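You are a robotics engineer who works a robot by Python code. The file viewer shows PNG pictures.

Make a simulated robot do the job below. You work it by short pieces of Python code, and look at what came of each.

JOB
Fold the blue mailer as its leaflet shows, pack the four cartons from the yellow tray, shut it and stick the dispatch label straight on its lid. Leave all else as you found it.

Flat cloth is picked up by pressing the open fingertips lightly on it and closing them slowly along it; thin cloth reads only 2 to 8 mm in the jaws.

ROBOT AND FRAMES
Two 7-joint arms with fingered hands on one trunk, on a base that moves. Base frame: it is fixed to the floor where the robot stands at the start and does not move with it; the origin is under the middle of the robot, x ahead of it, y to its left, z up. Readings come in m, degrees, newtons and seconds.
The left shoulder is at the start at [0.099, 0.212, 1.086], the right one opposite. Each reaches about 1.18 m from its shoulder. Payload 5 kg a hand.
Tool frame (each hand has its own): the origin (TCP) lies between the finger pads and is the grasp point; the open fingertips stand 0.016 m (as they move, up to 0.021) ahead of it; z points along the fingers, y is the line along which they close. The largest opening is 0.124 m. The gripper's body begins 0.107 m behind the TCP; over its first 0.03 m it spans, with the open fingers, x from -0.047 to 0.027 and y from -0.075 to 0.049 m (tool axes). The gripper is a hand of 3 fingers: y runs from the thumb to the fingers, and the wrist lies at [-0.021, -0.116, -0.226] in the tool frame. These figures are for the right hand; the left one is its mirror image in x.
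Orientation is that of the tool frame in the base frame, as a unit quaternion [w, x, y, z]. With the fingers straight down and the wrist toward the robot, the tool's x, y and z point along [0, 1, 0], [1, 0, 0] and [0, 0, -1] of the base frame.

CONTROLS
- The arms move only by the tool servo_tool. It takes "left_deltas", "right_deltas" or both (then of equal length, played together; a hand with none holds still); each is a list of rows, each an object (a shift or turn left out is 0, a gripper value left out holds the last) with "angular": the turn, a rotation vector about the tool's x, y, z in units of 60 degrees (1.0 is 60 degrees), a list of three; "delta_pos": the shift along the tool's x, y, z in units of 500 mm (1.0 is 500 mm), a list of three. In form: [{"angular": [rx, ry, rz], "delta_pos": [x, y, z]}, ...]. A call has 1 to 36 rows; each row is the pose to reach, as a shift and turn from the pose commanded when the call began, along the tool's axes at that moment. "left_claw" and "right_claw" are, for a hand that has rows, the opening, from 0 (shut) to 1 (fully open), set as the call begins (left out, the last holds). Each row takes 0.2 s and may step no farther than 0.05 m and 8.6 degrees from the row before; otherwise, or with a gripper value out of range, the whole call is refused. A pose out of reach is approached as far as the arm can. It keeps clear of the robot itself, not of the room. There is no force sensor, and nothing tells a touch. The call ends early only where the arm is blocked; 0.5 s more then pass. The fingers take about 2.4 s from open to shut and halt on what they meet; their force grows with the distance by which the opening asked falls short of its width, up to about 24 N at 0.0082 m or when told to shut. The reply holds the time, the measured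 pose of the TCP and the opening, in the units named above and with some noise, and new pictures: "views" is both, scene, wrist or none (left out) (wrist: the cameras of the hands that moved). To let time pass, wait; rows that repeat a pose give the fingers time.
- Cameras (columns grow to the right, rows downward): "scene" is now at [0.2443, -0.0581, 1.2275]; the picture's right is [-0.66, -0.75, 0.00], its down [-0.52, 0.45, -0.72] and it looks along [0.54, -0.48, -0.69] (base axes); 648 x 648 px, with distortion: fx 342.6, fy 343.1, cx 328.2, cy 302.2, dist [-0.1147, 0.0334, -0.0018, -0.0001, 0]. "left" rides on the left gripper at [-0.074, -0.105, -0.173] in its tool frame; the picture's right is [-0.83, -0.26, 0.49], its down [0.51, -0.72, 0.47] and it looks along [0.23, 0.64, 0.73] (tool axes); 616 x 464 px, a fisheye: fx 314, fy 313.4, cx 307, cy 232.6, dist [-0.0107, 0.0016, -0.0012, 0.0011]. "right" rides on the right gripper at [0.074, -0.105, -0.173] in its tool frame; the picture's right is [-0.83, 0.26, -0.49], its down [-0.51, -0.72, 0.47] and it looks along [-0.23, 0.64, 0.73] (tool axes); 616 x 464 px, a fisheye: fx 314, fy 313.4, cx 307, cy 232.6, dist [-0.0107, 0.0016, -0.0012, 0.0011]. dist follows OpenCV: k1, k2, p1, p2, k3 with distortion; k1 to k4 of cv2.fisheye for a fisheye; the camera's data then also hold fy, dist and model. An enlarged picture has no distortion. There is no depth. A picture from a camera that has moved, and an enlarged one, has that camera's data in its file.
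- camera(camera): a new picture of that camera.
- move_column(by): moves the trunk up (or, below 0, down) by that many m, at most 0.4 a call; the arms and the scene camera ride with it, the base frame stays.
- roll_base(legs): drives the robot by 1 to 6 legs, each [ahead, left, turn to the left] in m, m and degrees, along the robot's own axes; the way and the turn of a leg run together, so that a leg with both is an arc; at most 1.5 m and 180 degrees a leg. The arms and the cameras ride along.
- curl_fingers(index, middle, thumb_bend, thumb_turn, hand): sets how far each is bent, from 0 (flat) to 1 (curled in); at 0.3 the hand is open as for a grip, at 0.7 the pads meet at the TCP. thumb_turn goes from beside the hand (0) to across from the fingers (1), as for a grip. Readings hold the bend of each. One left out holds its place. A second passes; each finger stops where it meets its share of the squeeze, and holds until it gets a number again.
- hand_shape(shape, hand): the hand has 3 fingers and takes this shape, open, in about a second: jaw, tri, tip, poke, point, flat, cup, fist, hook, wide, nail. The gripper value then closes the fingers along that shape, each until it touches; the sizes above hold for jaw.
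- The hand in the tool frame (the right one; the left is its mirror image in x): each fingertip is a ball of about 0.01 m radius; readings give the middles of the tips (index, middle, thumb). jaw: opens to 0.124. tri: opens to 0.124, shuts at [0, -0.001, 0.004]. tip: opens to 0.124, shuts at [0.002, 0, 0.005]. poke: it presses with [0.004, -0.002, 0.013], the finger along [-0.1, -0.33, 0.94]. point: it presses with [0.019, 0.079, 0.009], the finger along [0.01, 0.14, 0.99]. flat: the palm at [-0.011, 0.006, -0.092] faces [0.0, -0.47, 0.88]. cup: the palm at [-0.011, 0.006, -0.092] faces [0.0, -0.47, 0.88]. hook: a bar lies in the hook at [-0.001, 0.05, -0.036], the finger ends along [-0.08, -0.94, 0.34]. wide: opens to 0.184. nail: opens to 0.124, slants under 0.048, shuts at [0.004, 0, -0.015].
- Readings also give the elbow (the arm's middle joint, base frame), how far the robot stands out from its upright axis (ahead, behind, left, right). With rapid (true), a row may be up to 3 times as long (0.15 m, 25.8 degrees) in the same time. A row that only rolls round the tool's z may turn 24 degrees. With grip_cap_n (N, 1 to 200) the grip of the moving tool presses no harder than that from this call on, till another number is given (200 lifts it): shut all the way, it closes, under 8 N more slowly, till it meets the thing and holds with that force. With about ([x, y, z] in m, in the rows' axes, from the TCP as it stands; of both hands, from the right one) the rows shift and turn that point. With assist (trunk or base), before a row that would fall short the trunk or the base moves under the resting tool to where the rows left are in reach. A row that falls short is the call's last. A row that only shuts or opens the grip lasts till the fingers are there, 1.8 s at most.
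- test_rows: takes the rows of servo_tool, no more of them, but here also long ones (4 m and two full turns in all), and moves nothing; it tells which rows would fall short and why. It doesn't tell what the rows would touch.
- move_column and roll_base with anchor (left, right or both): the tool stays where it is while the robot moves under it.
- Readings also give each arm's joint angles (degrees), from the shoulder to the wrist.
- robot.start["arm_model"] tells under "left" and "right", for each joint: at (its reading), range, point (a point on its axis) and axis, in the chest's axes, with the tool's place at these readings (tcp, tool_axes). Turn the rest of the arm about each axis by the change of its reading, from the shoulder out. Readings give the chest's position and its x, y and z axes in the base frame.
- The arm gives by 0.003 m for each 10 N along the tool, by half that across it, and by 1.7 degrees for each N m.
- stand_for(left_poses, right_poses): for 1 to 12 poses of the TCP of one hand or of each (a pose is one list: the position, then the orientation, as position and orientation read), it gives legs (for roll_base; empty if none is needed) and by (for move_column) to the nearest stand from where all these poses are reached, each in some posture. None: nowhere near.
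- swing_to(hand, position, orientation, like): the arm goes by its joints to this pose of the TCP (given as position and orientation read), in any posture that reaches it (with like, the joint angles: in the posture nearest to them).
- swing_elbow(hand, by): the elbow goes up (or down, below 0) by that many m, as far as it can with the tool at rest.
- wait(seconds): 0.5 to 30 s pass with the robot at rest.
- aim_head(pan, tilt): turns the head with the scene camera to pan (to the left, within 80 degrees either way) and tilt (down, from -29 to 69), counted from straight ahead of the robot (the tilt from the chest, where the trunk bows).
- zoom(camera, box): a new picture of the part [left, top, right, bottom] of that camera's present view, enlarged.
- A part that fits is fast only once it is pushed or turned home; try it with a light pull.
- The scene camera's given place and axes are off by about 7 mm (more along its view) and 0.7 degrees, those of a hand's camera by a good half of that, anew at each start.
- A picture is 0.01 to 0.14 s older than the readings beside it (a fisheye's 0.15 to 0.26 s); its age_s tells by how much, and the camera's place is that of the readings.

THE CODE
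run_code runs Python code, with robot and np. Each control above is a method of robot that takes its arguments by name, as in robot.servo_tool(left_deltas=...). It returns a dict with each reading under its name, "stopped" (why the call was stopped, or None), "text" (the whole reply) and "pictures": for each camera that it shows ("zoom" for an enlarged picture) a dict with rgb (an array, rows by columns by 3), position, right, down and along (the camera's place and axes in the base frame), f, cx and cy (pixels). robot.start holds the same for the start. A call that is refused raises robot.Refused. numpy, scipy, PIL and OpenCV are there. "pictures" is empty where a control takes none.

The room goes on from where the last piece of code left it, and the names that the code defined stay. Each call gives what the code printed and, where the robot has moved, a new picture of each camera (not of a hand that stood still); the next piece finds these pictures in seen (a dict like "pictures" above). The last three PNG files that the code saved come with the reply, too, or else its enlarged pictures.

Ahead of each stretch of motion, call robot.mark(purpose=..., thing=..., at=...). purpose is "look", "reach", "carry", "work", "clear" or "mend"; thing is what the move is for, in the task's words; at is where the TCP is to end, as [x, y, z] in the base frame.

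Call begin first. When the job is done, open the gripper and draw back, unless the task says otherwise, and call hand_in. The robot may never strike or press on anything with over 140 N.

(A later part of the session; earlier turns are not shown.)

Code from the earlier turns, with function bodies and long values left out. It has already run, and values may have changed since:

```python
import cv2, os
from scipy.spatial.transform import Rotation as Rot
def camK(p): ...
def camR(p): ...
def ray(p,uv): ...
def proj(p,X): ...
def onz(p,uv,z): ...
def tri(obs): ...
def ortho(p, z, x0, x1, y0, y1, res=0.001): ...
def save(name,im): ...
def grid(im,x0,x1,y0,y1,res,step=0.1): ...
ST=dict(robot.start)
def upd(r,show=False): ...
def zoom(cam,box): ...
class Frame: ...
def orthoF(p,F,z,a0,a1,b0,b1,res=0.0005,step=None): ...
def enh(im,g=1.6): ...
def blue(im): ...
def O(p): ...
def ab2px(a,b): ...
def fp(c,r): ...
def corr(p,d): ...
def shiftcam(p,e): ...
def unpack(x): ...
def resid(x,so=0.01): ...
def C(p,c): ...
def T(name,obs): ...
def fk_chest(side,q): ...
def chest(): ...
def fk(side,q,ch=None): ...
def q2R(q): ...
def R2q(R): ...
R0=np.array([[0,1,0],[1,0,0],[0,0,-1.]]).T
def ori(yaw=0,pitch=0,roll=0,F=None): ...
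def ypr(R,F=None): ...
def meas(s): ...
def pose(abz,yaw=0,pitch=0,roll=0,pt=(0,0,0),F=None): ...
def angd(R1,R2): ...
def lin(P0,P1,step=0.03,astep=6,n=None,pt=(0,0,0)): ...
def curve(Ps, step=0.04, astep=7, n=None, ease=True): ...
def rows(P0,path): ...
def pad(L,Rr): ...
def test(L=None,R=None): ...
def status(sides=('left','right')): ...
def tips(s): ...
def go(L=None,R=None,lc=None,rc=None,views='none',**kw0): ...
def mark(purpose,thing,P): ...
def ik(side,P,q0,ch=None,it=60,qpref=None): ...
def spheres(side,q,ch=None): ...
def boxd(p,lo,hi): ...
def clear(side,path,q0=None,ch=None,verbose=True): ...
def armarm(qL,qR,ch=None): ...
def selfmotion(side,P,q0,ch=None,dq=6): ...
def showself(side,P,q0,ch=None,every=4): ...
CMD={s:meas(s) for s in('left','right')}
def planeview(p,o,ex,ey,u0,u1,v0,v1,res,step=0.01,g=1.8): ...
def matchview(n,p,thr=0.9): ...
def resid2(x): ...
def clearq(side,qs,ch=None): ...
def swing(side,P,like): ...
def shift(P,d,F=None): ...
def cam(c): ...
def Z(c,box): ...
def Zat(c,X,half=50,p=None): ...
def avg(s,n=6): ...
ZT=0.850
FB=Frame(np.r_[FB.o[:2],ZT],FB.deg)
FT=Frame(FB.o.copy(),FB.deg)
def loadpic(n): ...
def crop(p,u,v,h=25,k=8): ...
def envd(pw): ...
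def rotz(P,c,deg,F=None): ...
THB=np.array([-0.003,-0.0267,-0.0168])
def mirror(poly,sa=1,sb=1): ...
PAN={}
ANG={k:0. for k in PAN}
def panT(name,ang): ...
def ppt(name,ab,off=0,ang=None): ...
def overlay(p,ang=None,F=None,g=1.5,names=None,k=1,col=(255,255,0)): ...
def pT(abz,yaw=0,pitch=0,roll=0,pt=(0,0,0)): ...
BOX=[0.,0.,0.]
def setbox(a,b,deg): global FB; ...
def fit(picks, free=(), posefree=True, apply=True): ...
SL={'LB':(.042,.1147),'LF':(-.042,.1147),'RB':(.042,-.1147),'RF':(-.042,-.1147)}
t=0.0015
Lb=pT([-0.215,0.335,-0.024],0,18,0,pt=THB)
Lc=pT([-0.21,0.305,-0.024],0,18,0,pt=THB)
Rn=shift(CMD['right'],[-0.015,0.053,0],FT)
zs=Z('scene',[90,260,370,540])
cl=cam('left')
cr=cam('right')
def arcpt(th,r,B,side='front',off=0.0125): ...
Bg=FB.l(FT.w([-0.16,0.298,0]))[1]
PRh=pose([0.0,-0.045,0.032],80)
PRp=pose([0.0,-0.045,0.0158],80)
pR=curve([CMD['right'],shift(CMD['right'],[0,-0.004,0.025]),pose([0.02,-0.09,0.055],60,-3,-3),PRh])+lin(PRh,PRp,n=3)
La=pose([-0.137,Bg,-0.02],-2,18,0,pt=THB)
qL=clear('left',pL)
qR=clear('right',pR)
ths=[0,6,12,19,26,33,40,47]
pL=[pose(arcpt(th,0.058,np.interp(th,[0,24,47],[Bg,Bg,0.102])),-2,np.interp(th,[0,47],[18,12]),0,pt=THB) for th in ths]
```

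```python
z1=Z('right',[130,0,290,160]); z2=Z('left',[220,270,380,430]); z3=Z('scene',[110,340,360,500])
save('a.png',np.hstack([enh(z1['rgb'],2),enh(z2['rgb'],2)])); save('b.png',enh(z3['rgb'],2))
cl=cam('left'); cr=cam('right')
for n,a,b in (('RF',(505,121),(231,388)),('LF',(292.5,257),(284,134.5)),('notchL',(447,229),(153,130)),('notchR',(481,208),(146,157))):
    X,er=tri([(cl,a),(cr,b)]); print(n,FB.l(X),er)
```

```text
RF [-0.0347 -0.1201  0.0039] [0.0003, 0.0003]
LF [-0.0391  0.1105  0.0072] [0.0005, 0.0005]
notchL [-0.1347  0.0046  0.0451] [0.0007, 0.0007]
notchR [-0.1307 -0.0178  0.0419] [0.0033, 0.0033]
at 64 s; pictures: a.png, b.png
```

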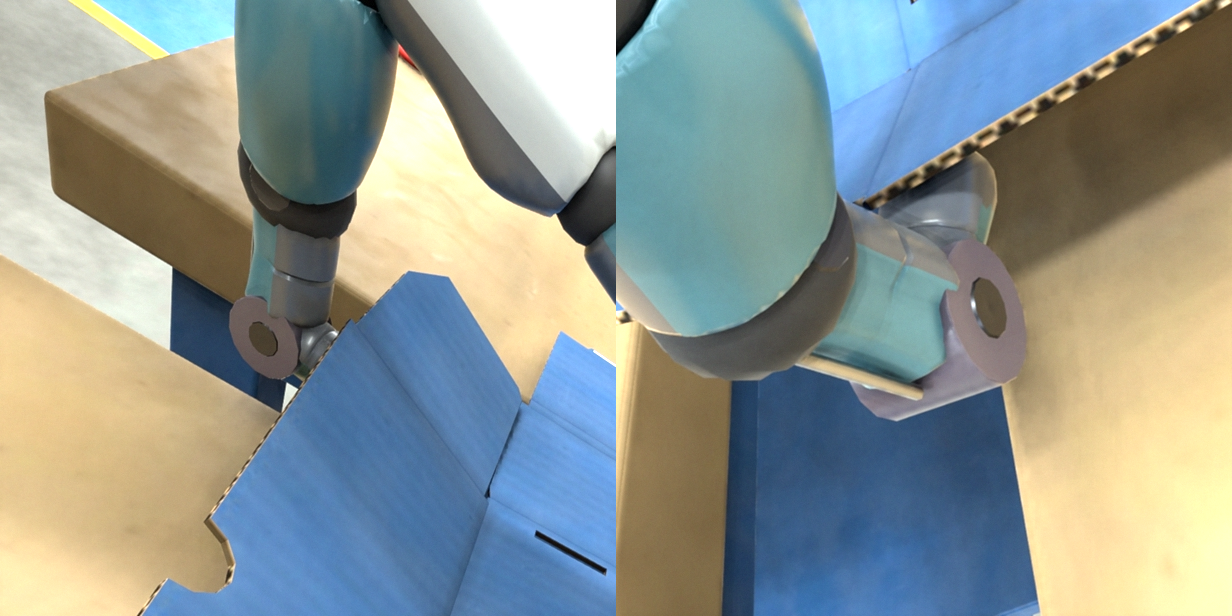

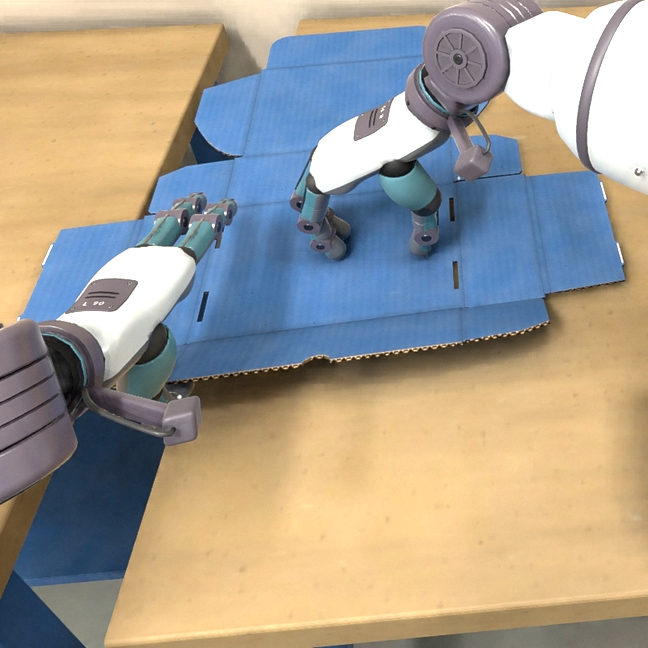

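```python
def movebox(da,db,dd): 
    c=FT.l(FB.w([da,db,0])); setbox(c[0],c[1],BOX[2]+dd)
PRp=shift(CMD['right'],[0,0,-0.003])
movebox(0.005,-0.005,0.8)
ths=np.array([44,51,58,65,72,79,86,93,100,102])
def Lfront(th,B,pitch,r=0.060,yaw=0): return pose(arcpt(th,r,B),yaw,pitch,0,pt=THB)
pL=[CMD['left']]+[Lfront(th,np.interp(th,[40,80],[0.108,0.07]),np.interp(th,[40,90],[12,20]),yaw=np.interp(th,[40,80],[-2.8,5])) for th in ths]
pR=[PRp]*len(pL)
qL=clear('left',pL); armarm(qL,[np.array(ST['right_joint angles'])])
mark('work','front wall of the blue mailer',pL[-1])
r=go(pL,pR); status()
cl=cam('left'); cr=cam('right'); ANG['front']=100
im1=np.hstack([overlay(cl),overlay(cr)]); K1=(cl,cr)
pL=[Lfront(th,0.07,20,yaw=5) for th in (92,82,72,62)]
r=go(L=pL); status()
cl=cam('left'); cr=cam('right'); ANG['front']=75
save('a.png',np.vstack([im1,np.hstack([overlay(cl),overlay(cr)])]))
```

```text
left ikerr 0.0002 qend [ 50.  57. -57. 123.   2. -70.  77.] {}
arm-arm (np.float64(0.061), 'back', 'back', 10)
left tcp [-0.0489  0.0751  0.0566] ypr [ 5.1 20.2 -0.2] err mm [-0.6 -0.6  0.5] deg 0.3 gap 0.1352 fingers [0.0, 0.0, 0.39, 1.0]
    tips [[-0.0176, 0.1187, -0.0304], [0.0139, 0.132, -0.0231], [-0.0008, -0.03, -0.0163]] -> [[0.0532, 0.0666, 0.1262], [0.0653, 0.0993, 0.1238], [-0.0825, 0.0713, 0.0615]]
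    q [50.4, 57.4, -58.1, 123.6, 1.8, -70.4, 77.5] elbow [-0.47  0.46  0.25]
right tcp [-0.0042 -0.0394  0.0198] ypr [79.1  0.1 -0.1] err mm [1.4 0.5 7. ] deg 0.2 gap 0.0594 jaw [0.5, 0.51, 0.51, 1.0]
    tips [[0.0083, 0.0399, 0.0055], [-0.0159, 0.0397, 0.0048], [-0.0004, -0.0389, 0.0037]] -> [[-0.0048, 0.0014, 0.0144], [0.0189, -0.0034, 0.0151], [-0.0111, -0.0777, 0.016]]
    q [80.4, 19.3, -77.9, 79.4, 83.1, -54.8, -31.5] elbow [-0.29 -0.49  0.28]
left tcp [-0.087   0.0739  0.0418] ypr [ 5.1 20.1 -0.3] err mm [ 0.8 -1.7 -0.2] deg 0.3 gap 0.1321 fingers [0.0, 0.0, 0.4, 1.0]
    tips [[-0.0176, 0.1187, -0.0304], [0.0139, 0.132, -0.0231], [-0.0034, -0.0279, -0.0158]] -> [[0.0151, 0.0655, 0.1113], [0.0273, 0.0982, 0.1089], [-0.1182, 0.0678, 0.047]]
    q [46.2, 59.0, -58.3, 127.3, -2.2, -71.6, 80.3] elbow [-0.49  0.47  0.25]
right tcp [-0.0043 -0.0396  0.0197] ypr [79.3  0.1  0. ] err mm [1.3 0.3 6.9] deg 0.2 gap 0.0596 jaw [0.5, 0.51, 0.51, 1.0]
    tips [[0.0083, 0.0399, 0.0055], [-0.0159, 0.0397, 0.0048], [-0.0004, -0.0389, 0.0037]] -> [[-0.005, 0.0011, 0.0143], [0.0187, -0.0035, 0.015], [-0.0111, -0.0779, 0.0159]]
    q [80.4, 19.3, -77.9, 79.4, 83.1, -54.8, -31.6] elbow [-0.29 -0.49  0.28]
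at 68 s; pictures: scene, right, left, a.png
```

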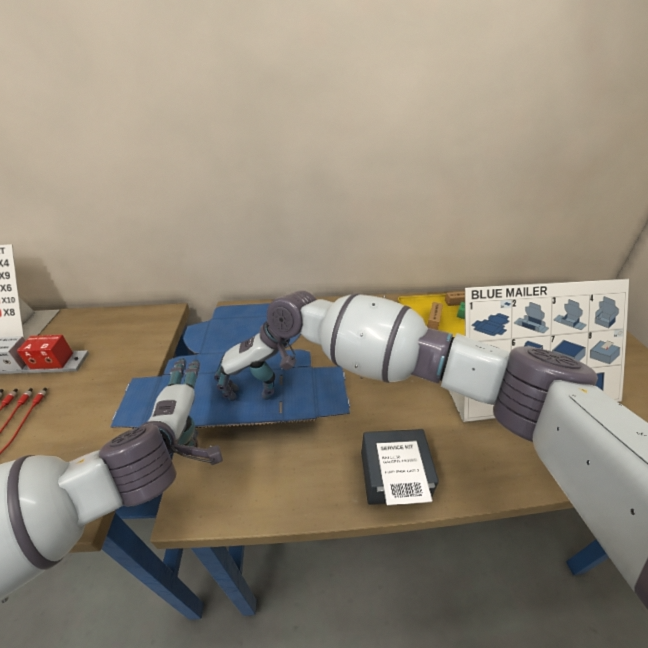

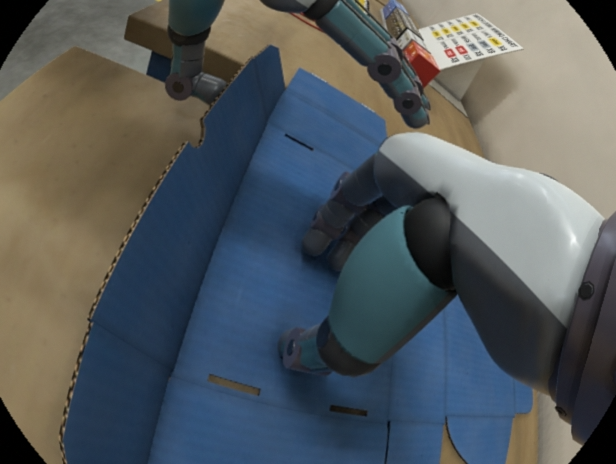

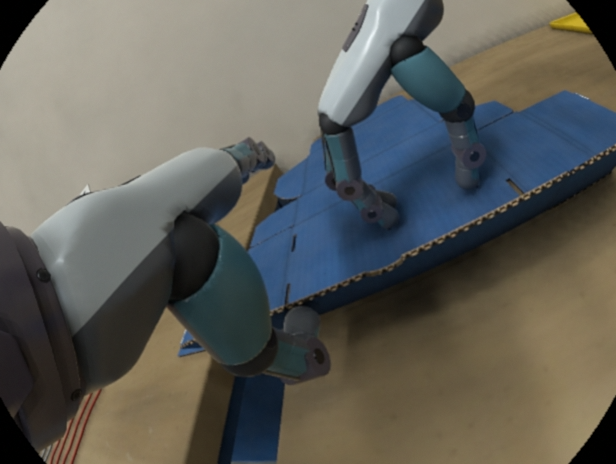

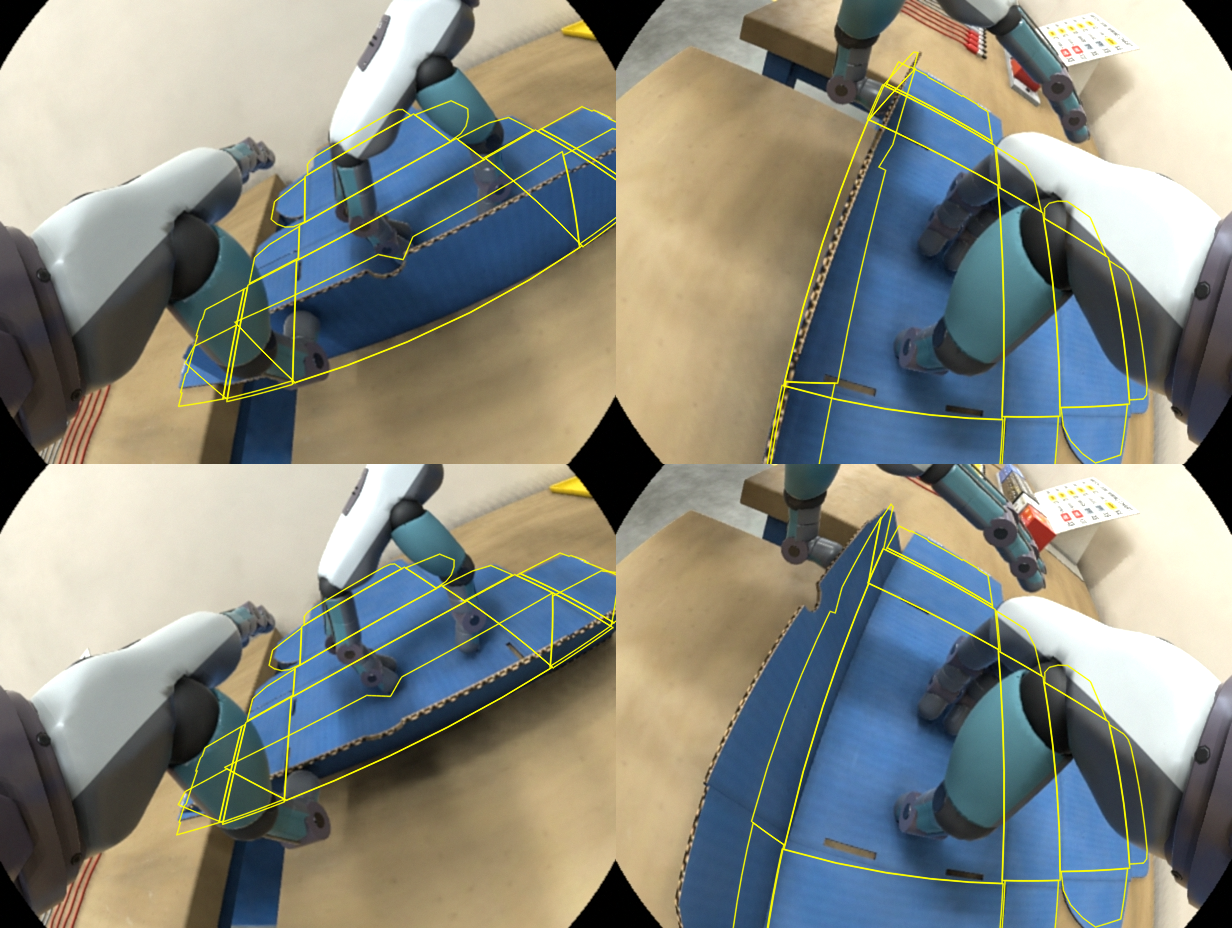

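```python
ANG['front']=88
a,b=K1
fit([(b,'base',SL['RF'],t,(851-616,385)),(b,'base',SL['RB'],t,(965-616,411)),(a,'front',(-.1525,.011),0,(367,272)),(a,'front',(-.1525,-.011),0,(406,254)),(b,'feL',(-.135,.1925),0,(920-616,53))],free=['front'],apply=False)
ANG['front']=55
fit([(cr,'base',SL['RF'],t,(235,385)),(cr,'base',SL['RB'],t,(349,410)),(cr,'base',SL['LF'],t,(299,141)),(cl,'base',SL['LB'],t,(294,243)),(cl,'front',(-.1525,.011),0,(366,274)),(cl,'front',(-.1525,-.011),0,(406,256)),(cr,'front',(-.1525,.011),0,(202,119)),(cr,'front',(-.1525,-.011),0,(187,143)),(cr,'front',(-.1525,-.118),0,(89,319))],free=['front'])
status()
z1=Z('right',[150,20,290,160]); z2=Z('left',[240,260,380,400]); save('a.png',np.hstack([overlay(z1,g=2),overlay(z2,g=2)]))
```

```text
pose [-0.0107  0.1704 -0.1732] {'front': 83.7} res mm [0.3 0.5 0.8 0.6 0.7]
pose [-0.0123  0.1712  0.9906] {'front': 53.2} res mm [0.5 1.3 0.5 2.6 1.9 1.7 1.7 2.5 0.6]
left tcp [-0.0984  0.0667  0.0418] ypr [ 8.1 20.1 -0.3] err mm [ 0.9 -1.7 -0.2] deg 0.3 gap 0.1321 fingers [0.0, 0.0, 0.4, 1.0]
    tips [[-0.0176, 0.1187, -0.0304], [0.0139, 0.132, -0.0231], [-0.0034, -0.0279, -0.0158]] -> [[0.004, 0.0635, 0.1113], [0.0144, 0.0968, 0.1089], [-0.1293, 0.0589, 0.047]]
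    q [46.2, 59.0, -58.3, 127.3, -2.2, -71.6, 80.3] elbow [-0.52  0.44  0.25]
right tcp [-0.01   -0.0425  0.0197] ypr [82.3  0.1  0. ] err mm [1.3 0.4 6.9] deg 0.2 gap 0.0596 jaw [0.5, 0.51, 0.51, 1.0]
    tips [[0.0083, 0.0399, 0.0055], [-0.0159, 0.0397, 0.0048], [-0.0004, -0.0389, 0.0037]] -> [[-0.0128, -0.0018, 0.0143], [0.0111, -0.0052, 0.015], [-0.0148, -0.0811, 0.0159]]
    q [80.4, 19.3, -77.9, 79.4, 83.1, -54.8, -31.6] elbow [-0.27 -0.51  0.28]
at 68 s; pictures: a.png
```

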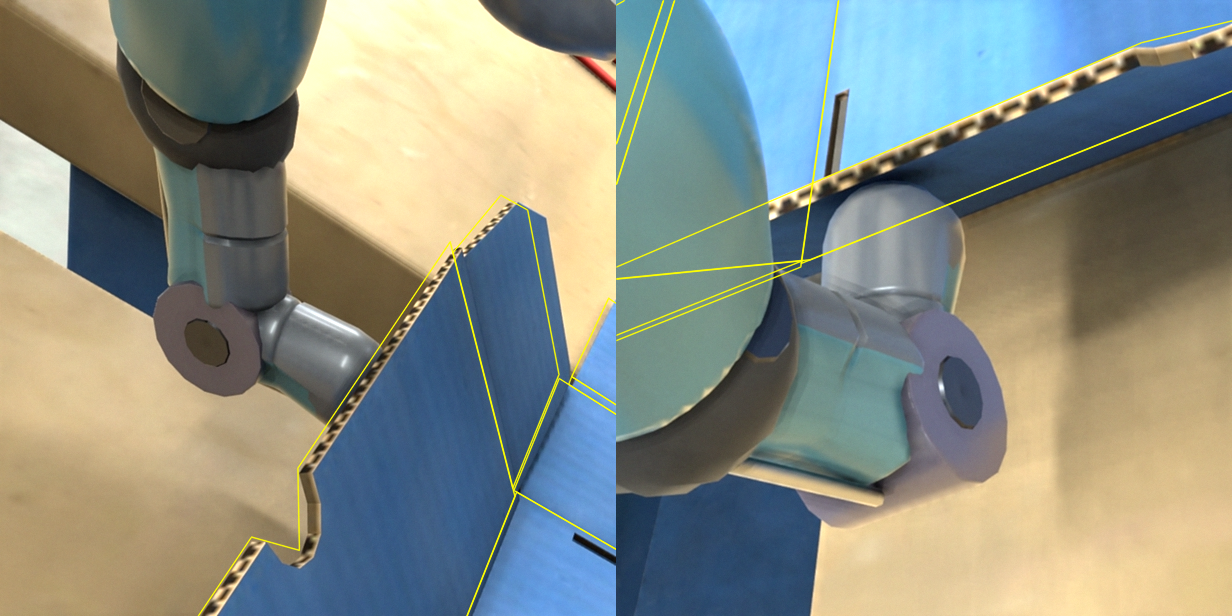

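```python
PRu=pose([0.02,-0.03,0.026],85); PRp=pose([0.02,-0.03,0.012],85)
pR=[shift(CMD['right'],[0,0,0.006]),shift(CMD['right'],[0,0,0.013])]; pR+=lin(pR[-1],PRu,n=4)+lin(PRu,PRp,n=3)
Ls=Lfront(47,0.05,24,r=0.060,yaw=10)
pL=lin(CMD['left'],Ls,n=5)
mark('work','front wall of the blue mailer',Lfront(122,0.05,28,yaw=12))
r=go(pL,pR,rc=1.0); status()
cr=cam('right'); im0=overlay(cr); K2=(cam('left'),cr)
ths=[54,62,70,78,86,94,102,110,117,123,126]
pL=[Lfront(th,0.05,np.interp(th,[50,100],[24,30]),r=0.058,yaw=12) for th in ths]
qL=clear('left',pL); armarm(qL,[np.array(ST['right_joint angles'])])
r=go(L=pL); status()
ANG['front']=120; cl=cam('left'); cr=cam('right'); K3=(cl,cr)
save('a.png',np.vstack([np.hstack([enh(K2[0]['rgb'],1.5),im0]),np.hstack([overlay(cl),overlay(cr)])]))
```

```text
left tcp [-0.0994  0.0568  0.0327] ypr [10.3 24.  -0.1] err mm [-0.6 -1.6  0.3] deg 0.3 gap 0.132 fingers [0.0, 0.0, 0.4, 1.0]
    tips [[-0.0176, 0.1187, -0.0304], [0.0139, 0.132, -0.0231], [-0.0031, -0.0277, -0.017]] -> [[-0.0017, 0.0568, 0.1087], [0.0075, 0.0905, 0.1075], [-0.1306, 0.048, 0.037]]
    q [44.1, 56.2, -59.1, 126.6, -10.1, -74.2, 83.0] elbow [-0.52  0.42  0.23]
right tcp [ 0.0199 -0.028   0.0168] ypr [84.8  1.2 -0.1] err mm [-0.1  2.   4.8] deg 1.2 gap 0.118 jaw [0.3, 0.3, 0.33, 0.97]
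    tips [[0.0093, 0.0703, 0.0039], [-0.0149, 0.0708, 0.0045], [-0.0005, -0.0713, 0.0018]] -> [[0.017, 0.0429, 0.0143], [0.0412, 0.0413, 0.0138], [0.014, -0.099, 0.0135]]
    q [80.4, 15.2, -75.7, 71.2, 86.9, -56.6, -40.3] elbow [-0.26 -0.48  0.27]
left ikerr 0.0002 qend [ 48.  52. -58. 119. -13. -72.  82.] {}
arm-arm (np.float64(0.048), 'back', 'back', 10)
left tcp [-0.0263  0.0589  0.0551] ypr [12.  29.9  0.1] err mm [-1.5 -0.6  0.5] deg 0.1 gap 0.1347 fingers [0.0, 0.0, 0.39, 1.0]
    tips [[-0.0176, 0.1187, -0.0304], [0.0139, 0.132, -0.0231], [-0.002, -0.0306, -0.0158]] -> [[0.0632, 0.0598, 0.1406], [0.0715, 0.0938, 0.141], [-0.0595, 0.0497, 0.0535]]
    q [48.4, 51.8, -58.3, 119.7, -13.2, -72.5, 82.3] elbow [-0.49  0.4   0.21]
right tcp [ 0.0207 -0.0289  0.0181] ypr [84.5  1.2 -0.2] err mm [0.7 1.1 6.1] deg 1.3 gap 0.1175 jaw [0.3, 0.3, 0.33, 0.97]
    tips [[0.0093, 0.0703, 0.0039], [-0.0164, 0.0728, 0.0049], [-0.0005, -0.0713, 0.0018]] -> [[0.0182, 0.0421, 0.0156], [0.044, 0.0421, 0.0148], [0.0144, -0.0998, 0.0148]]
    q [80.4, 15.3, -75.6, 71.4, 86.6, -56.3, -40.0] elbow [-0.27 -0.48  0.27]
at 74 s; pictures: scene, right, left, a.png
```

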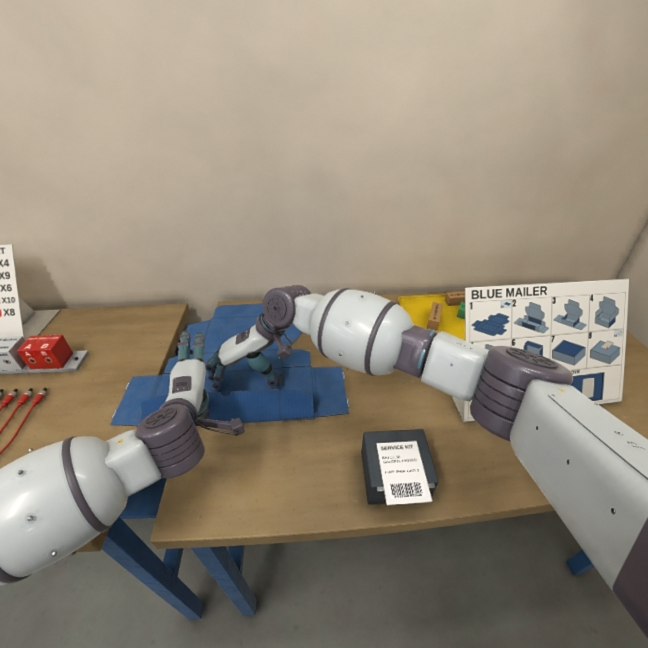

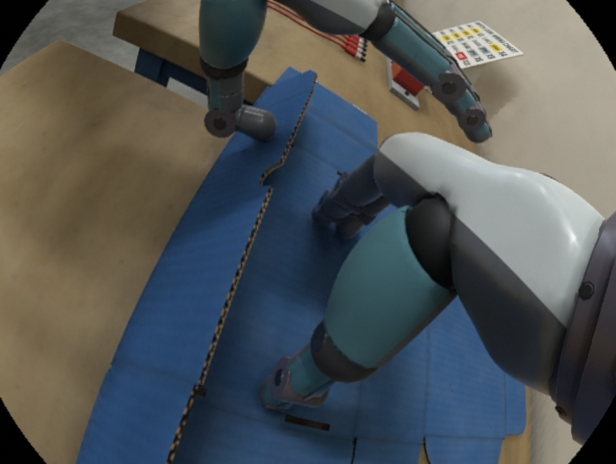

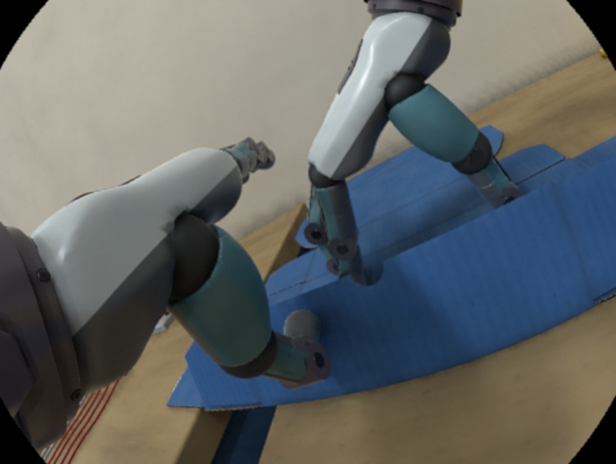

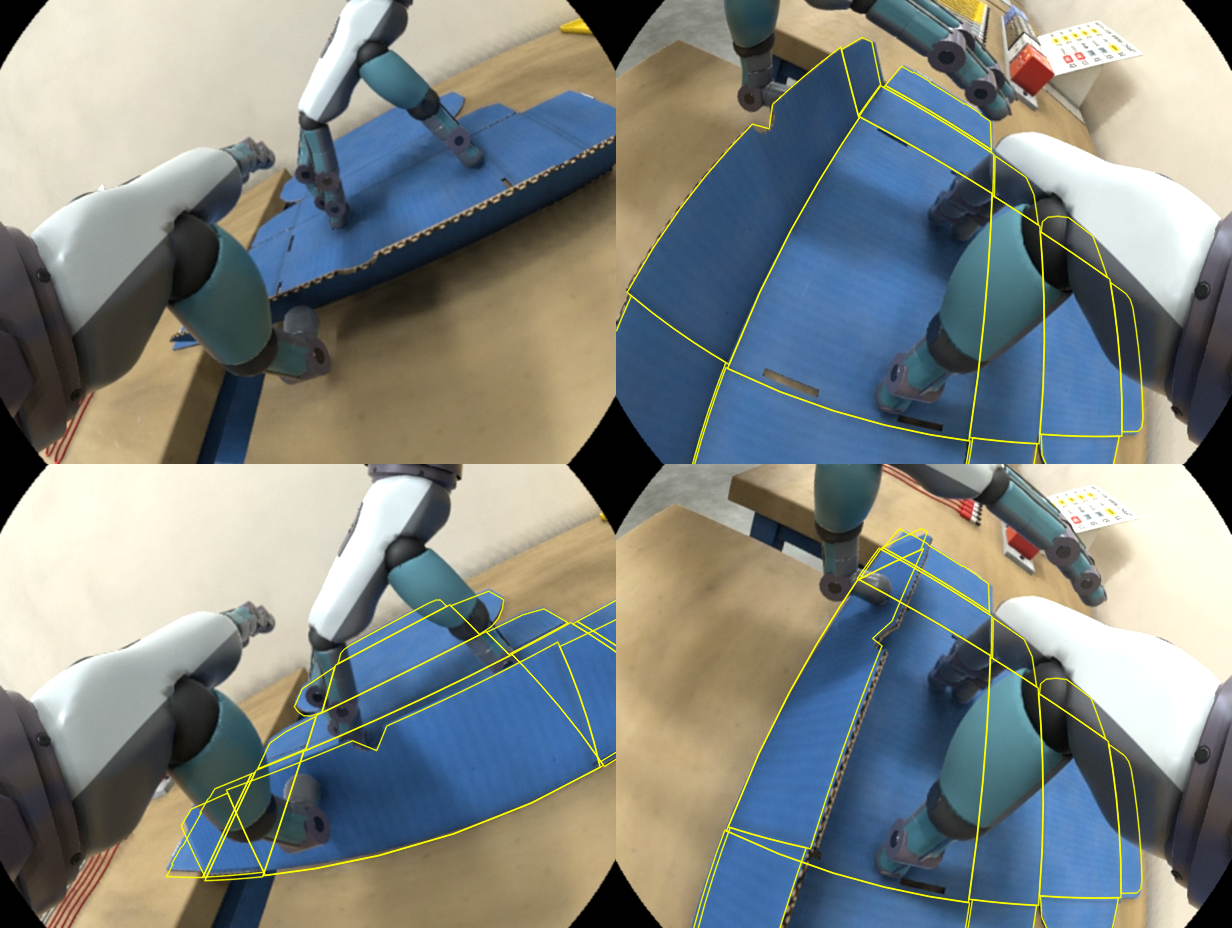

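```python
pL=[Lfront(th,0.05,np.interp(th,[70,126],[26,30]),r=0.058,yaw=12) for th in (116,104,92,80,68)]
mark('clear','front wall of the blue mailer',pL[-1])
r=go(L=pL); status(['left'])
ANG['front']=85; cl=cam('left'); cr=cam('right')
save('a.png',np.hstack([overlay(cl),overlay(cr)]))
```

```text
left tcp [-0.0828  0.058   0.0467] ypr [11.9 26.  -0.2] err mm [-0.5 -1.4 -0.5] deg 0.3 gap 0.1323 fingers [0.0, 0.0, 0.4, 1.0]
    tips [[-0.0176, 0.1187, -0.0304], [0.0139, 0.132, -0.0231], [-0.0028, -0.0263, -0.0171]] -> [[0.0122, 0.0602, 0.1261], [0.0206, 0.0941, 0.1252], [-0.1127, 0.049, 0.0506]]
    q [45.2, 54.9, -58.5, 125.9, -11.2, -75.8, 82.9] elbow [-0.51  0.42  0.22]
at 77 s; pictures: scene, left, a.png
```

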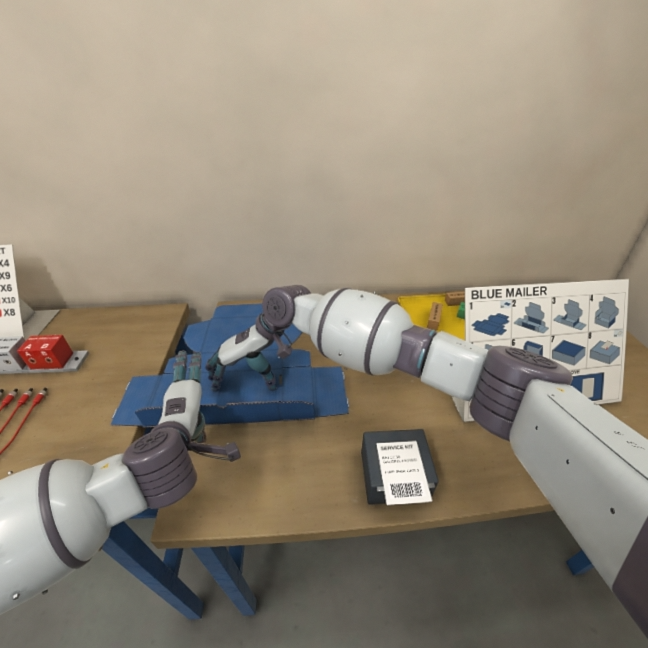

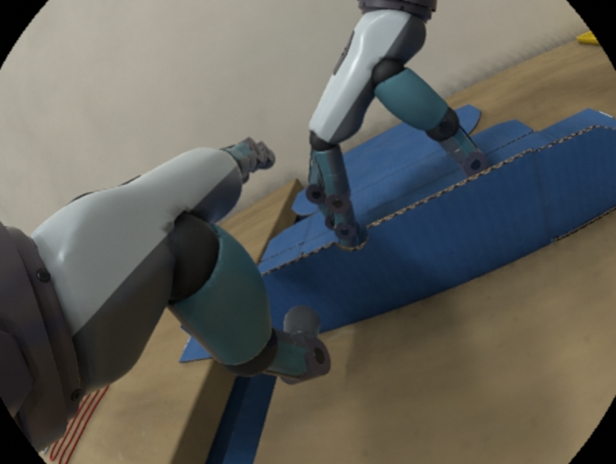

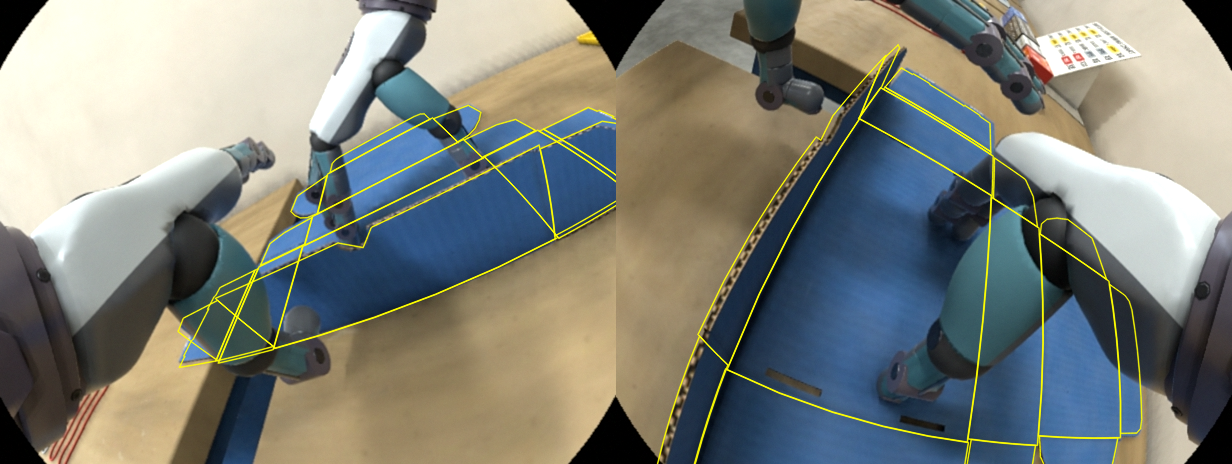

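```python
fit([(cr,'base',SL['RF'],t,(794-616,382)),(cr,'base',SL['RB'],t,(922-616,423)),(cl,'front',(-.1525,.011),0,(339,241)),(cl,'front',(-.1525,-.011),0,(367,227)),(cr,'front',(-.1525,-.118),0,(702-616,336)),(cr,'feL',(-.135,.1925),0,(904-616,48))],free=['front'])
from scipy.optimize import brentq
def chain(base,tip,Ls,cpl,sgn):
    # planar 3-link (y,z); bend direction sgn
    def pts(b):
        a=np.cumsum([0,sgn*b,sgn*b*cpl]); return np.r_[[[0,0]],np.cumsum(np.c_[np.sin(a),np.cos(a)]*np.array(Ls)[:,None],0)]
    d=np.array(tip[1:])-np.array(base[1:]); n=np.linalg.norm(d)
    b=0 if n>=sum(Ls) else brentq(lambda b:np.linalg.norm(pts(b)[-1])-n,0,2.0)
    P_=pts(b); e_=P_[-1]; c=complex(d[1],d[0])/complex(e_[1],e_[0]); Zc=(P_[:,1]+1j*P_[:,0])*c
    xs=np.interp(np.r_[0,np.cumsum(Ls)],[0,sum(Ls)],[base[0],tip[0]])
    return np.c_[xs,base[1]+Zc.imag,base[2]+Zc.real]
def handS(side,tp=None):
    sg=1 if side=='right' else -1; tp=np.array(tp if tp is not None else ST[side+'_fingertips'])*[sg,1,1]; out=[]
    ch=[('idx',chain((.013,.036,-.090),tp[0],(.050,.031,.0215),0.7,-1),(.011,.0105,.0095,.0095)),('mid',chain((-.013,.036,-.094),tp[1],(.057,.037,.024),0.7,-1),(.011,.0105,.0095,.0095))]
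    mcp=np.array([tp[2][0]*0.4,np.interp(tp[2][1],[-.072,-.042,-.011],[-.056,-.050,-.040]),-.066])
    d=tp[2]-mcp; n=np.linalg.norm(d[1:]); l1,l2=.039,.031
    if n>=l1+l2: dip=mcp+d*l1/(l1+l2)
    else:
        a=np.arccos((l1*l1+n*n-l2*l2)/(2*l1*n)); a0=np.arctan2(d[1],d[2]); dip=np.array([tp[2][0],mcp[1]+l1*np.sin(a0-a),mcp[2]+l1*np.cos(a0-a)])
    ch.append(('thb',np.array([[0,-.034,-.122],mcp,dip,tp[2]]),(.019,.015,.0125,.011)))
    for nm,J,rs in ch:
        for i in range(3):
            for u in np.linspace(0,1,4)[:-1]: out.append((nm+str(i),J[i]+(J[i+1]-J[i])*u,rs[i]+(rs[i+1]-rs[i])*u if not(nm=='thb' and i==0) else .019))
        out.append((nm+'T',J[3],rs[3]))
    for x in(-.02,-.003,.012):
        for u in np.linspace(0,1,6): out.append(('palm',np.array([x-0.008*u,.024-.075*u,-.102-.052*u]),.017+0.006*u))
    out+=[('flange',np.array([-.021,-.072,-.168]),.036),('cam',np.array([.078,-.112,-.182]),.018),('cam',np.array([.04,-.10,-.18]),.011),('wrist',np.array([-.021,-.116,-.226]),.062)]
    return [o[0] for o in out],np.array([o[1] for o in out])*[sg,1,1],np.array([o[2] for o in out])
def polyd(P2,poly):
    poly=np.array(poly); a=poly; b=np.roll(poly,-1,0); ab=b-a
    tt=np.clip(((P2[:,None]-a)*ab).sum(-1)/(ab*ab).sum(-1),0,1); d=np.linalg.norm(P2[:,None]-(a+tt[...,None]*ab),axis=-1).min(1)
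    x,y=P2[:,0:1],P2[:,1:2]; cond=((a[:,1]>y)!=(b[:,1]>y))&(x<(ab[:,0]*(y-a[:,1])/np.where(ab[:,1]==0,1e-12,ab[:,1])+a[:,0]))
    return np.where(cond.sum(1)%2==1,0,d)
def pand(Pb,rs,name,ang):
    R,tt=panT(name,ang); L=(Pb-tt)@R
    return np.hypot(polyd(L[:,:2],PAN[name][3]),L[:,2])-0.0015-rs
def hclear(H,P,ang,names=None,skip=(),env=False,F=None):
    nm,c,rs=H; Wd=c@P[1].T+P[0]; Pb=(F or FB).l(Wd); keep=np.array([n not in skip for n in nm]); out={}
    for n in names or PAN:
        d=np.where(keep,pand(Pb,rs,n,ang),9); i=d.argmin(); out[n]=(round(float(d[i]),4),nm[i])
    if env:
        for w,r_,n_,k_ in zip(Wd,rs,nm,keep):
            if not k_: continue
            for k,d in envd(w).items():
                if k not in out or d-r_<out[k][0]: out[k]=(round(float(d-r_),4),n_)
    return out
def near(d,th=0.015): return {k:v for k,v in d.items() if v[0]<th}
def drawhand(im,p,H,P,col=(255,0,0),k=1):
    nm,c,rs=H; W=c@P[1].T+P[0]; uv=(proj(p,W)+0.5)*k-0.5; ds=np.linalg.norm(W-p['position'],axis=1)
    for (u,v),r_,d_ in zip(uv,rs,ds):
        if abs(u)<5000 and abs(v)<5000: cv2.circle(im,(int(u),int(v)),int(p['f']*k*r_/d_),col,1,cv2.LINE_AA)
    return im
HR=handS('right'); HL=handS('left')
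save('a.png',np.hstack([drawhand(enh(cl['rgb'],1.5),cl,HR,meas('right')),drawhand(enh(cr['rgb'],1.5),cr,HL,meas('left'))]))
A2=dict(ANG,back=124); res_=[]
tpR=np.array(ST['right_fingertips'])
for yaw in (55,65,75,85):
  for roll in (15,20,25,30,35):
    for a in (-0.02,-0.01,0,0.01,0.02):
      for b in (-0.03,-0.04):
        R=FB.R@Rot.from_euler('z',yaw,degrees=True).as_matrix()@Rot.from_euler('x',-roll,degrees=True).as_matrix()@R0
        P_=(FB.w([a,b,0]),R); zs_=FB.l(tpR@R.T+P_[0])[:,2]; P_=(P_[0]+[0,0,0.014-zs_.min()],R)
        d=hclear(HR,P_,A2,['front','feR','back','beR','lid','duR','tuck']); k=min(d,key=lambda k:d[k][0])
        res_.append((d[k][0],yaw,roll,a,b,k,d[k][1],(zs_-zs_.min()).round(3)))
for x in sorted(res_,key=lambda x:-x[0])[:12]: print(x)
```

```text
pose [-0.0118  0.1724  0.5149] {'front': 86.7} res mm [1.6 1.2 2.3 0.9 1.8 1.6]
(0.006, 85, 35, -0.01, -0.04, 'front', 'thb0', array([0.   , 0.014, 0.005]))
(0.0015, 85, 35, -0.01, -0.03, 'tuck', 'wrist', array([0.   , 0.014, 0.005]))
(0.0012, 75, 35, -0.01, -0.03, 'front', 'thb0', array([0.   , 0.014, 0.005]))
(0.0012, 75, 35, -0.01, -0.04, 'front', 'thb0', array([0.   , 0.014, 0.005]))
(0.0012, 85, 30, -0.02, -0.04, 'tuck', 'wrist', array([0.   , 0.012, 0.004]))
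(0.0011, 75, 35, 0, -0.04, 'tuck', 'wrist', array([0.   , 0.014, 0.005]))
(0.0008, 75, 30, -0.02, -0.04, 'front', 'thb1', array([0.   , 0.012, 0.004]))
(0.0001, 65, 35, 0, -0.03, 'lid', 'mid1', array([0.   , 0.014, 0.005]))
(0.0001, 65, 35, 0, -0.04, 'lid', 'mid1', array([0.   , 0.014, 0.005]))
(-0.0002, 65, 30, -0.01, -0.04, 'tuck', 'wrist', array([0.   , 0.012, 0.004]))
(-0.0004, 85, 35, 0, -0.04, 'tuck', 'wrist', array([0.   , 0.014, 0.005]))
(-0.0007, 75, 30, -0.02, -0.03, 'tuck', 'wrist', array([0.   , 0.012, 0.004]))
at 77 s; pictures: a.png
```

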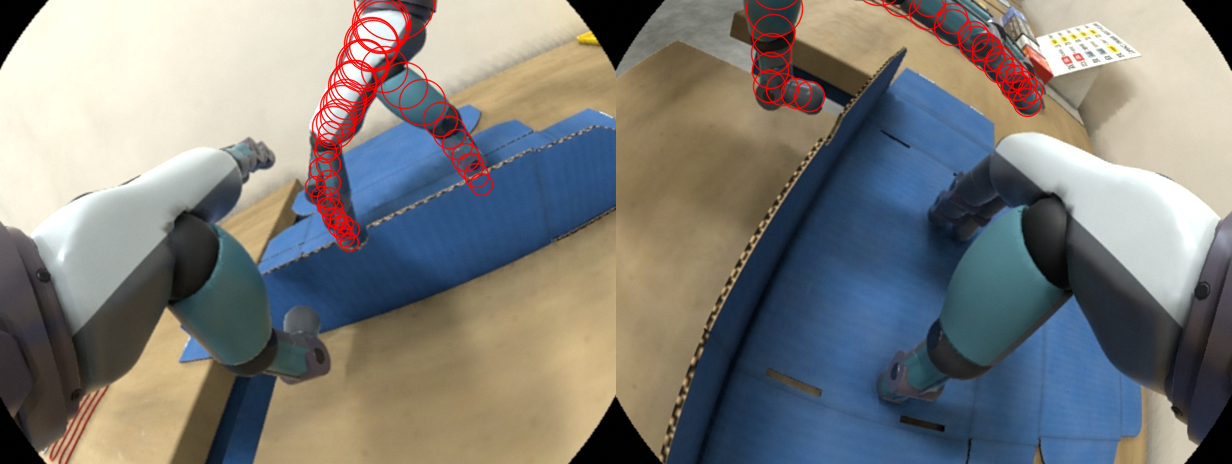

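```python
sc=cam('scene')
for n,uv,z in(('plate BR',(88,351),0.005),('plate FR',(78,367),0.005),('red top BR',(62,334),0.05),('red bottom BR',(72,351),0.005),('cable',(46,394),0.005)): print(n,FT.l(onz(sc,uv,ZT+z))[0])
MIDL=np.array([0.0139,0.132,-0.0231]); FD=np.array([0.0,0.804,0.594]); PN=np.array([0,-0.594,0.804])
def stick(tipb,az,el,proll,tip=MIDL,fd=FD,F=None):
    # finger points along azimuth az (deg from +A toward +B), dips by el; palm: 0 = up, + rolls to the finger's right
    F=F or FB; a,e_,r_=np.radians([az,el,proll])
    f=np.array([np.cos(a)*np.cos(e_),np.sin(a)*np.cos(e_),-np.sin(e_)]); right=np.array([np.sin(a),-np.cos(a),0]); up=np.cross(right,f)
    n=up*np.cos(r_)+right*np.sin(r_); fd=fd/np.linalg.norm(fd); pn=np.cross([1.,0,0],fd); pn/=np.linalg.norm(pn)
    R=F.R@np.stack([f,n,np.cross(f,n)],1)@np.stack([fd,pn,np.cross(fd,pn)],1).T
    return (F.w(tipb)-R@tip,R)
tpS=[[-0.004,0.0,-0.056],list(MIDL),[-0.003,-0.027,-0.017]]; HS=handS('left',tpS)
Bo=FB.l(FT.w([0.15,0.378,0]))[1]; Bt=FB.l(FT.w([0.15,0.278,0]))[1]; print('gap',Bt,Bo)
S_h=stick([0.166,0.195,0.03],-90,32,55); S_a=stick([0.165,0.155,-0.012],-90,32,55); S_b=stick([0.162,0.125,-0.014],-90,24,55)
def Sarc(th,B,el=24,pr=55,r=0.084): return stick(arcpt(th,r,B,'back',0.0115),-90,el,pr)
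via1=pose([-0.11,0.10,0.13],0,24,0,pt=THB); via2=stick([0.12,0.2,0.11],-55,32,110)
p1=curve([CMD['left'],via1,via2,S_h]); p2=lin(S_h,S_a,n=4)+lin(S_a,S_b,n=3)
ths=np.arange(4,125,6.); p3=[Sarc(th,np.interp(th,[0,20,70],[0.125,0.125,0.105]),pr=np.interp(th,[0,124],[55,70])) for th in ths]
print(len(p1)); qL=clear('left',p1+p2+p3)
for i in list(range(0,len(qL),4)): print(i,qL[i].round(0),FT.l(fk('left',qL[i])[2][5]).round(2),FT.l(fk('left',qL[i])[2][3]).round(2))
for i,P_ in enumerate(p1+p2): 
    d=near(hclear(HS,P_,ANG,env=True),0.012)
    if d: print(i,d)
for th,P_ in list(zip(ths,p3))[::2]: print(th,near(hclear(HS,P_,dict(ANG,back=th),env=True),0.006))
```

```text
plate BR [0.1635 0.6101 0.005 ]
plate FR [0.1009 0.6085 0.005 ]
red top BR [0.1886 0.6802 0.05  ]
red bottom BR [0.1658 0.6589 0.005 ]
cable [0.0096 0.6466 0.005 ]
gap 0.10417199064402764 0.20416795201918894
22
left ikerr 0.0797 qend [ 89.  49. -97.  49. 162. -97.  -1.] {'other': (np.float64(0.065), 'back', 28), 'redbox': (np.float64(-0.063), 'arm0.00', 25)}
0 [ 47.  59. -57. 128.  -6. -72.  81.] [-0.3   0.23  0.23] [-0.54  0.6   0.25]
4 [ 54.  74. -54. 126.  24. -48.  70.] [-0.26  0.35  0.31] [-0.58  0.65  0.36]
8 [ 64.  76. -58. 107.  86. -36.  28.] [-0.18  0.48  0.33] [-0.58  0.66  0.39]
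12 [ 67.  65. -55.  78. 123. -63.   1.] [-0.06  0.59  0.29] [-0.5   0.62  0.35]
16 [ 78.  47. -59.  43. 127. -91.   4.] [0.05 0.63 0.25] [-0.38  0.53  0.33]
20 [  90.   28.  -39.    2.   99. -115.    5.] [0.09 0.63 0.24] [-0.27  0.41  0.37]
24 [  87.   26.  -30.    2.   90. -115.    7.] [0.09 0.61 0.21] [-0.27  0.4   0.36]
28 [  84.   25.  -23.    2.   92. -115.    7.] [0.08 0.59 0.16] [-0.28  0.39  0.33]
32 [  86.   25.  -25.    2.   93. -115.    6.] [0.09 0.59 0.19] [-0.27  0.39  0.35]
36 [  87.   25.  -31.    2.   99. -115.    4.] [0.1  0.58 0.2 ] [-0.27  0.39  0.36]
40 [  88.   28.  -90.    9.  158. -115.    2.] [0.1  0.57 0.2 ] [-0.28  0.4   0.33]
44 [  90.   41.  -97.   34.  164. -104.    2.] [0.08 0.58 0.2 ] [-0.33  0.49  0.36]
48 [ 89.  48. -97.  47. 162. -98.  -0.] [0.05 0.58 0.2 ] [-0.36  0.53  0.37]
15 {'redbox': (-0.0002, 'wrist')}
16 {'redbox': (-0.0117, 'wrist')}
17 {'redbox': (-0.0238, 'wrist')}
18 {'redbox': (-0.0366, 'wrist')}
19 {'redbox': (-0.0497, 'wrist')}
20 {'redbox': (-0.062, 'wrist')}
21 {'redbox': (-0.062, 'wrist')}
22 {'redbox': (-0.062, 'wrist')}
23 {'beL': (0.0102, 'midT'), 'redbox': (-0.062, 'wrist')}
24 {'beL': (0.0073, 'midT'), 'duL': (0.0098, 'midT'), 'other': (0.0101, 'mid1'), 'redbox': (-0.062, 'wrist')}
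25 {'beL': (0.0077, 'mid2'), 'duL': (0.0075, 'midT'), 'other': (0.0061, 'mid1'), 'redbox': (-0.062, 'wrist')}
26 {'beL': (0.0061, 'mid2'), 'duL': (0.0039, 'mid2'), 'other': (0.0081, 'mid1'), 'redbox': (-0.062, 'wrist')}
27 {'beL': (0.0049, 'mid1'), 'duL': (0.0011, 'mid2'), 'other': (0.0099, 'mid1'), 'redbox': (-0.062, 'wrist')}
28 {'back': (0.0085, 'midT'), 'lid': (0.0109, 'midT'), 'beL': (0.0032, 'mid1'), 'duL': (-0.0012, 'mid2'), 'table': (0.0113, 'midT'), 'other': (0.0095, 'mid0'), 'redbox': (-0.0593, 'wrist')}
4.0 {'beL': (0.0046, 'mid2'), 'duL': (-0.0053, 'mid2'), 'redbox': (-0.0593, 'wrist')}
16.0 {'duL': (-0.0055, 'mid2'), 'redbox': (-0.0592, 'wrist')}
28.0 {'back': (0.005, 'midT'), 'lid': (0.0058, 'midT'), 'duL': (-0.0075, 'mid2'), 'redbox': (-0.0559, 'wrist')}
40.0 {'back': (0.0046, 'midT'), 'lid': (0.0027, 'midT'), 'duL': (-0.0071, 'mid2'), 'redbox': (-0.0509, 'wrist')}
52.0 {'back': (0.0046, 'midT'), 'lid': (0.0008, 'midT'), 'duL': (-0.0091, 'mid1'), 'redbox': (-0.0459, 'wrist')}
64.0 {'back': (0.0046, 'midT'), 'lid': (0.0004, 'mid2'), 'duL': (-0.0088, 'mid1'), 'redbox': (-0.0409, 'wrist')}
76.0 {'back': (0.0046, 'midT'), 'lid': (0.0001, 'mid2'), 'duL': (-0.005, 'mid1'), 'redbox': (-0.0382, 'wrist')}
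88.0 {'back': (0.0046, 'midT'), 'lid': (0.0005, 'midT'), 'duL': (-0.0046, 'idx0'), 'redbox': (-0.0377, 'wrist')}
100.0 {'back': (0.0046, 'midT'), 'lid': (0.0005, 'midT'), 'duL': (-0.0077, 'idx1'), 'redbox': (-0.0372, 'wrist')}
112.0 {'back': (0.0046, 'midT'), 'lid': (0.0005, 'midT'), 'duL': (-0.0065, 'idx1'), 'redbox': (-0.0373, 'wrist')}
124.0 {'back': (0.0046, 'midT'), 'lid': (0.0005, 'midT'), 'duL': (0.0013, 'midT'), 'redbox': (-0.0371, 'wrist')}
at 79 s; pictures: none, as the robot has not moved
```

```python
def envd(pw):
    p=FT.l(pw); d={}
    d['table']=boxd(p,(-0.328,-1.0,-0.04),(0.39,0.278,0)); d['other']=boxd(p,(-0.33,0.378,-0.04),(0.39,1.5,0.0)); d['wall']=0.39-p[0]
    d['printer']=boxd(p,(-0.325,-0.235,0),(-0.178,-0.108,0.076)); d['redbox']=min(boxd(p,(0.10,0.655,0),(0.19,1.2,0.06)),boxd(p,(0.17,0.76,0),(0.35,1.2,0.22)))
    t=np.array([0.147,0.262]); t/=np.linalg.norm(t); v=np.array([p[0]+0.133,p[2]]); s=v@t; nn=v@np.array([-t[1],t[0]])
    d['leaflet']=boxd(np.array([s,p[1],nn]),(0,-0.78,-0.005),(0.305,-0.352,0.002))
    return d
def basepose():
    x,y,h=ST['robot x, y, heading']; p=FT.l([x,y,ZT]); return np.array([p[0],p[1],h-FT.deg])
def chest_at(a,b,h,dz=0):
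    x,y,h0=ST['robot x, y, heading']; cp,cR=chest(); Rz=Rot.from_euler('z',FT.deg+h-h0,degrees=True).as_matrix(); o=FT.w([a,b,0]); o[2]=0
    return (o+Rz@(cp-np.array([x,y,0]))+[0,0,dz],Rz@cR)
print(basepose())
def lean(abz,yaw,ln,pitch=0,tp=None,zc=0.014):
    R=FB.R@Rot.from_euler('z',yaw,degrees=True).as_matrix()@Rot.from_euler('x',-ln,degrees=True).as_matrix()@Rot.from_euler('y',-pitch,degrees=True).as_matrix()@R0
    p=FB.w([abz[0],abz[1],0]); zs_=FB.l(np.array(tp)@R.T+p)[:,2]; return (p+[0,0,zc+abz[2]-zs_.min()],R)
tpO=np.array([[0.0091,0.0707,0.0044],[-0.0154,0.0719,0.005],[0.0,-0.0718,0.0018]])
PRlean=lean([-0.012,-0.04,0],85,28,pitch=2,tp=tpO); print(FB.l(tpO@PRlean[1].T+PRlean[0]))
keyL=[stick([0.165,0.155,-0.012],-87,32,50),stick(arcpt(10,.084,.125,'back'),-87,26,50),stick(arcpt(124,.084,.105,'back'),-87,26,65)]
for a,b,h in((-0.64,0.25,0),(-0.62,0.30,0),(-0.60,0.25,0),(-0.62,0.30,-10),(-0.62,0.36,-15),(-0.58,0.3,-10)):
    ch=chest_at(a,b,h); out=[]
    for P_ in keyL:
        q,er=ik('left',P_,[75,50,-60,75,120,-75,0],ch); out.append((q.round(0).tolist(),round(er,3)))
    q,er=ik('right',PRlean,ST['right_joint angles'],ch)
    print((a,b,h),out,'R',q.round(0),round(er,3),FT.l(fk('right',q,ch)[2][3]).round(2))
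```

```text
[-0.7317 -0.008   0.32  ]
[[-0.0129  0.0312  0.014 ]
 [ 0.009   0.0305  0.025 ]
 [-0.0162 -0.1116  0.0162]]
(-0.64, 0.25, 0) [([70.0, 38.0, -64.0, 62.0, 136.0, -76.0, 38.0], np.float64(0.0)), ([69.0, 36.0, -63.0, 61.0, 140.0, -76.0, 35.0], np.float64(0.0)), ([64.0, 51.0, -62.0, 93.0, 136.0, -65.0, 33.0], np.float64(0.0))] R [ 70.  56. -78. 116.  58. -35. -33.] 0.0 [-0.37 -0.34  0.31]
(-0.62, 0.3, 0) [([69.0, 38.0, -65.0, 69.0, 134.0, -70.0, 41.0], np.float64(0.0)), ([67.0, 36.0, -63.0, 68.0, 138.0, -70.0, 38.0], np.float64(0.0)), ([64.0, 49.0, -63.0, 97.0, 133.0, -59.0, 37.0], np.float64(0.0))] R [ 68.  63. -78. 118.  63. -32. -39.] 0.0 [-0.38 -0.32  0.33]
(-0.6, 0.25, 0) [([67.0, 43.0, -64.0, 71.0, 136.0, -72.0, 40.0], np.float64(0.0)), ([66.0, 41.0, -63.0, 71.0, 140.0, -72.0, 37.0], np.float64(0.0)), ([61.0, 54.0, -62.0, 99.0, 136.0, -61.0, 34.0], np.float64(0.0))] R [ 68.  59. -79. 122.  52. -35. -28.] 0.0 [-0.34 -0.35  0.31]
(-0.62, 0.3, -10) [([63.0, 51.0, -62.0, 76.0, 139.0, -65.0, 40.0], np.float64(0.0)), ([61.0, 49.0, -60.0, 75.0, 143.0, -65.0, 36.0], np.float64(0.0)), ([57.0, 61.0, -59.0, 103.0, 139.0, -54.0, 33.0], np.float64(0.0))] R [ 71.  51. -78. 113.  68. -37. -47.] 0.0 [-0.42 -0.31  0.29]
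(-0.62, 0.36, -15) [([61.0, 53.0, -61.0, 80.0, 140.0, -59.0, 42.0], np.float64(0.0)), ([59.0, 51.0, -58.0, 80.0, 144.0, -59.0, 38.0], np.float64(0.0)), ([55.0, 62.0, -59.0, 106.0, 138.0, -47.0, 35.0], np.float64(0.0))] R [ 71.  50. -76. 109.  78. -39. -61.] 0.0 [-0.46 -0.26  0.29]
(-0.58, 0.3, -10) [([60.0, 55.0, -62.0, 83.0, 140.0, -61.0, 40.0], np.float64(0.0)), ([58.0, 53.0, -59.0, 83.0, 144.0, -61.0, 36.0], np.float64(0.0)), ([54.0, 64.0, -59.0, 109.0, 139.0, -50.0, 32.0], np.float64(0.0))] R [ 70.  54. -79. 119.  63. -36. -42.] 0.0 [-0.4  -0.32  0.3 ]
at 79 s; pictures: none, as the robot has not moved
```

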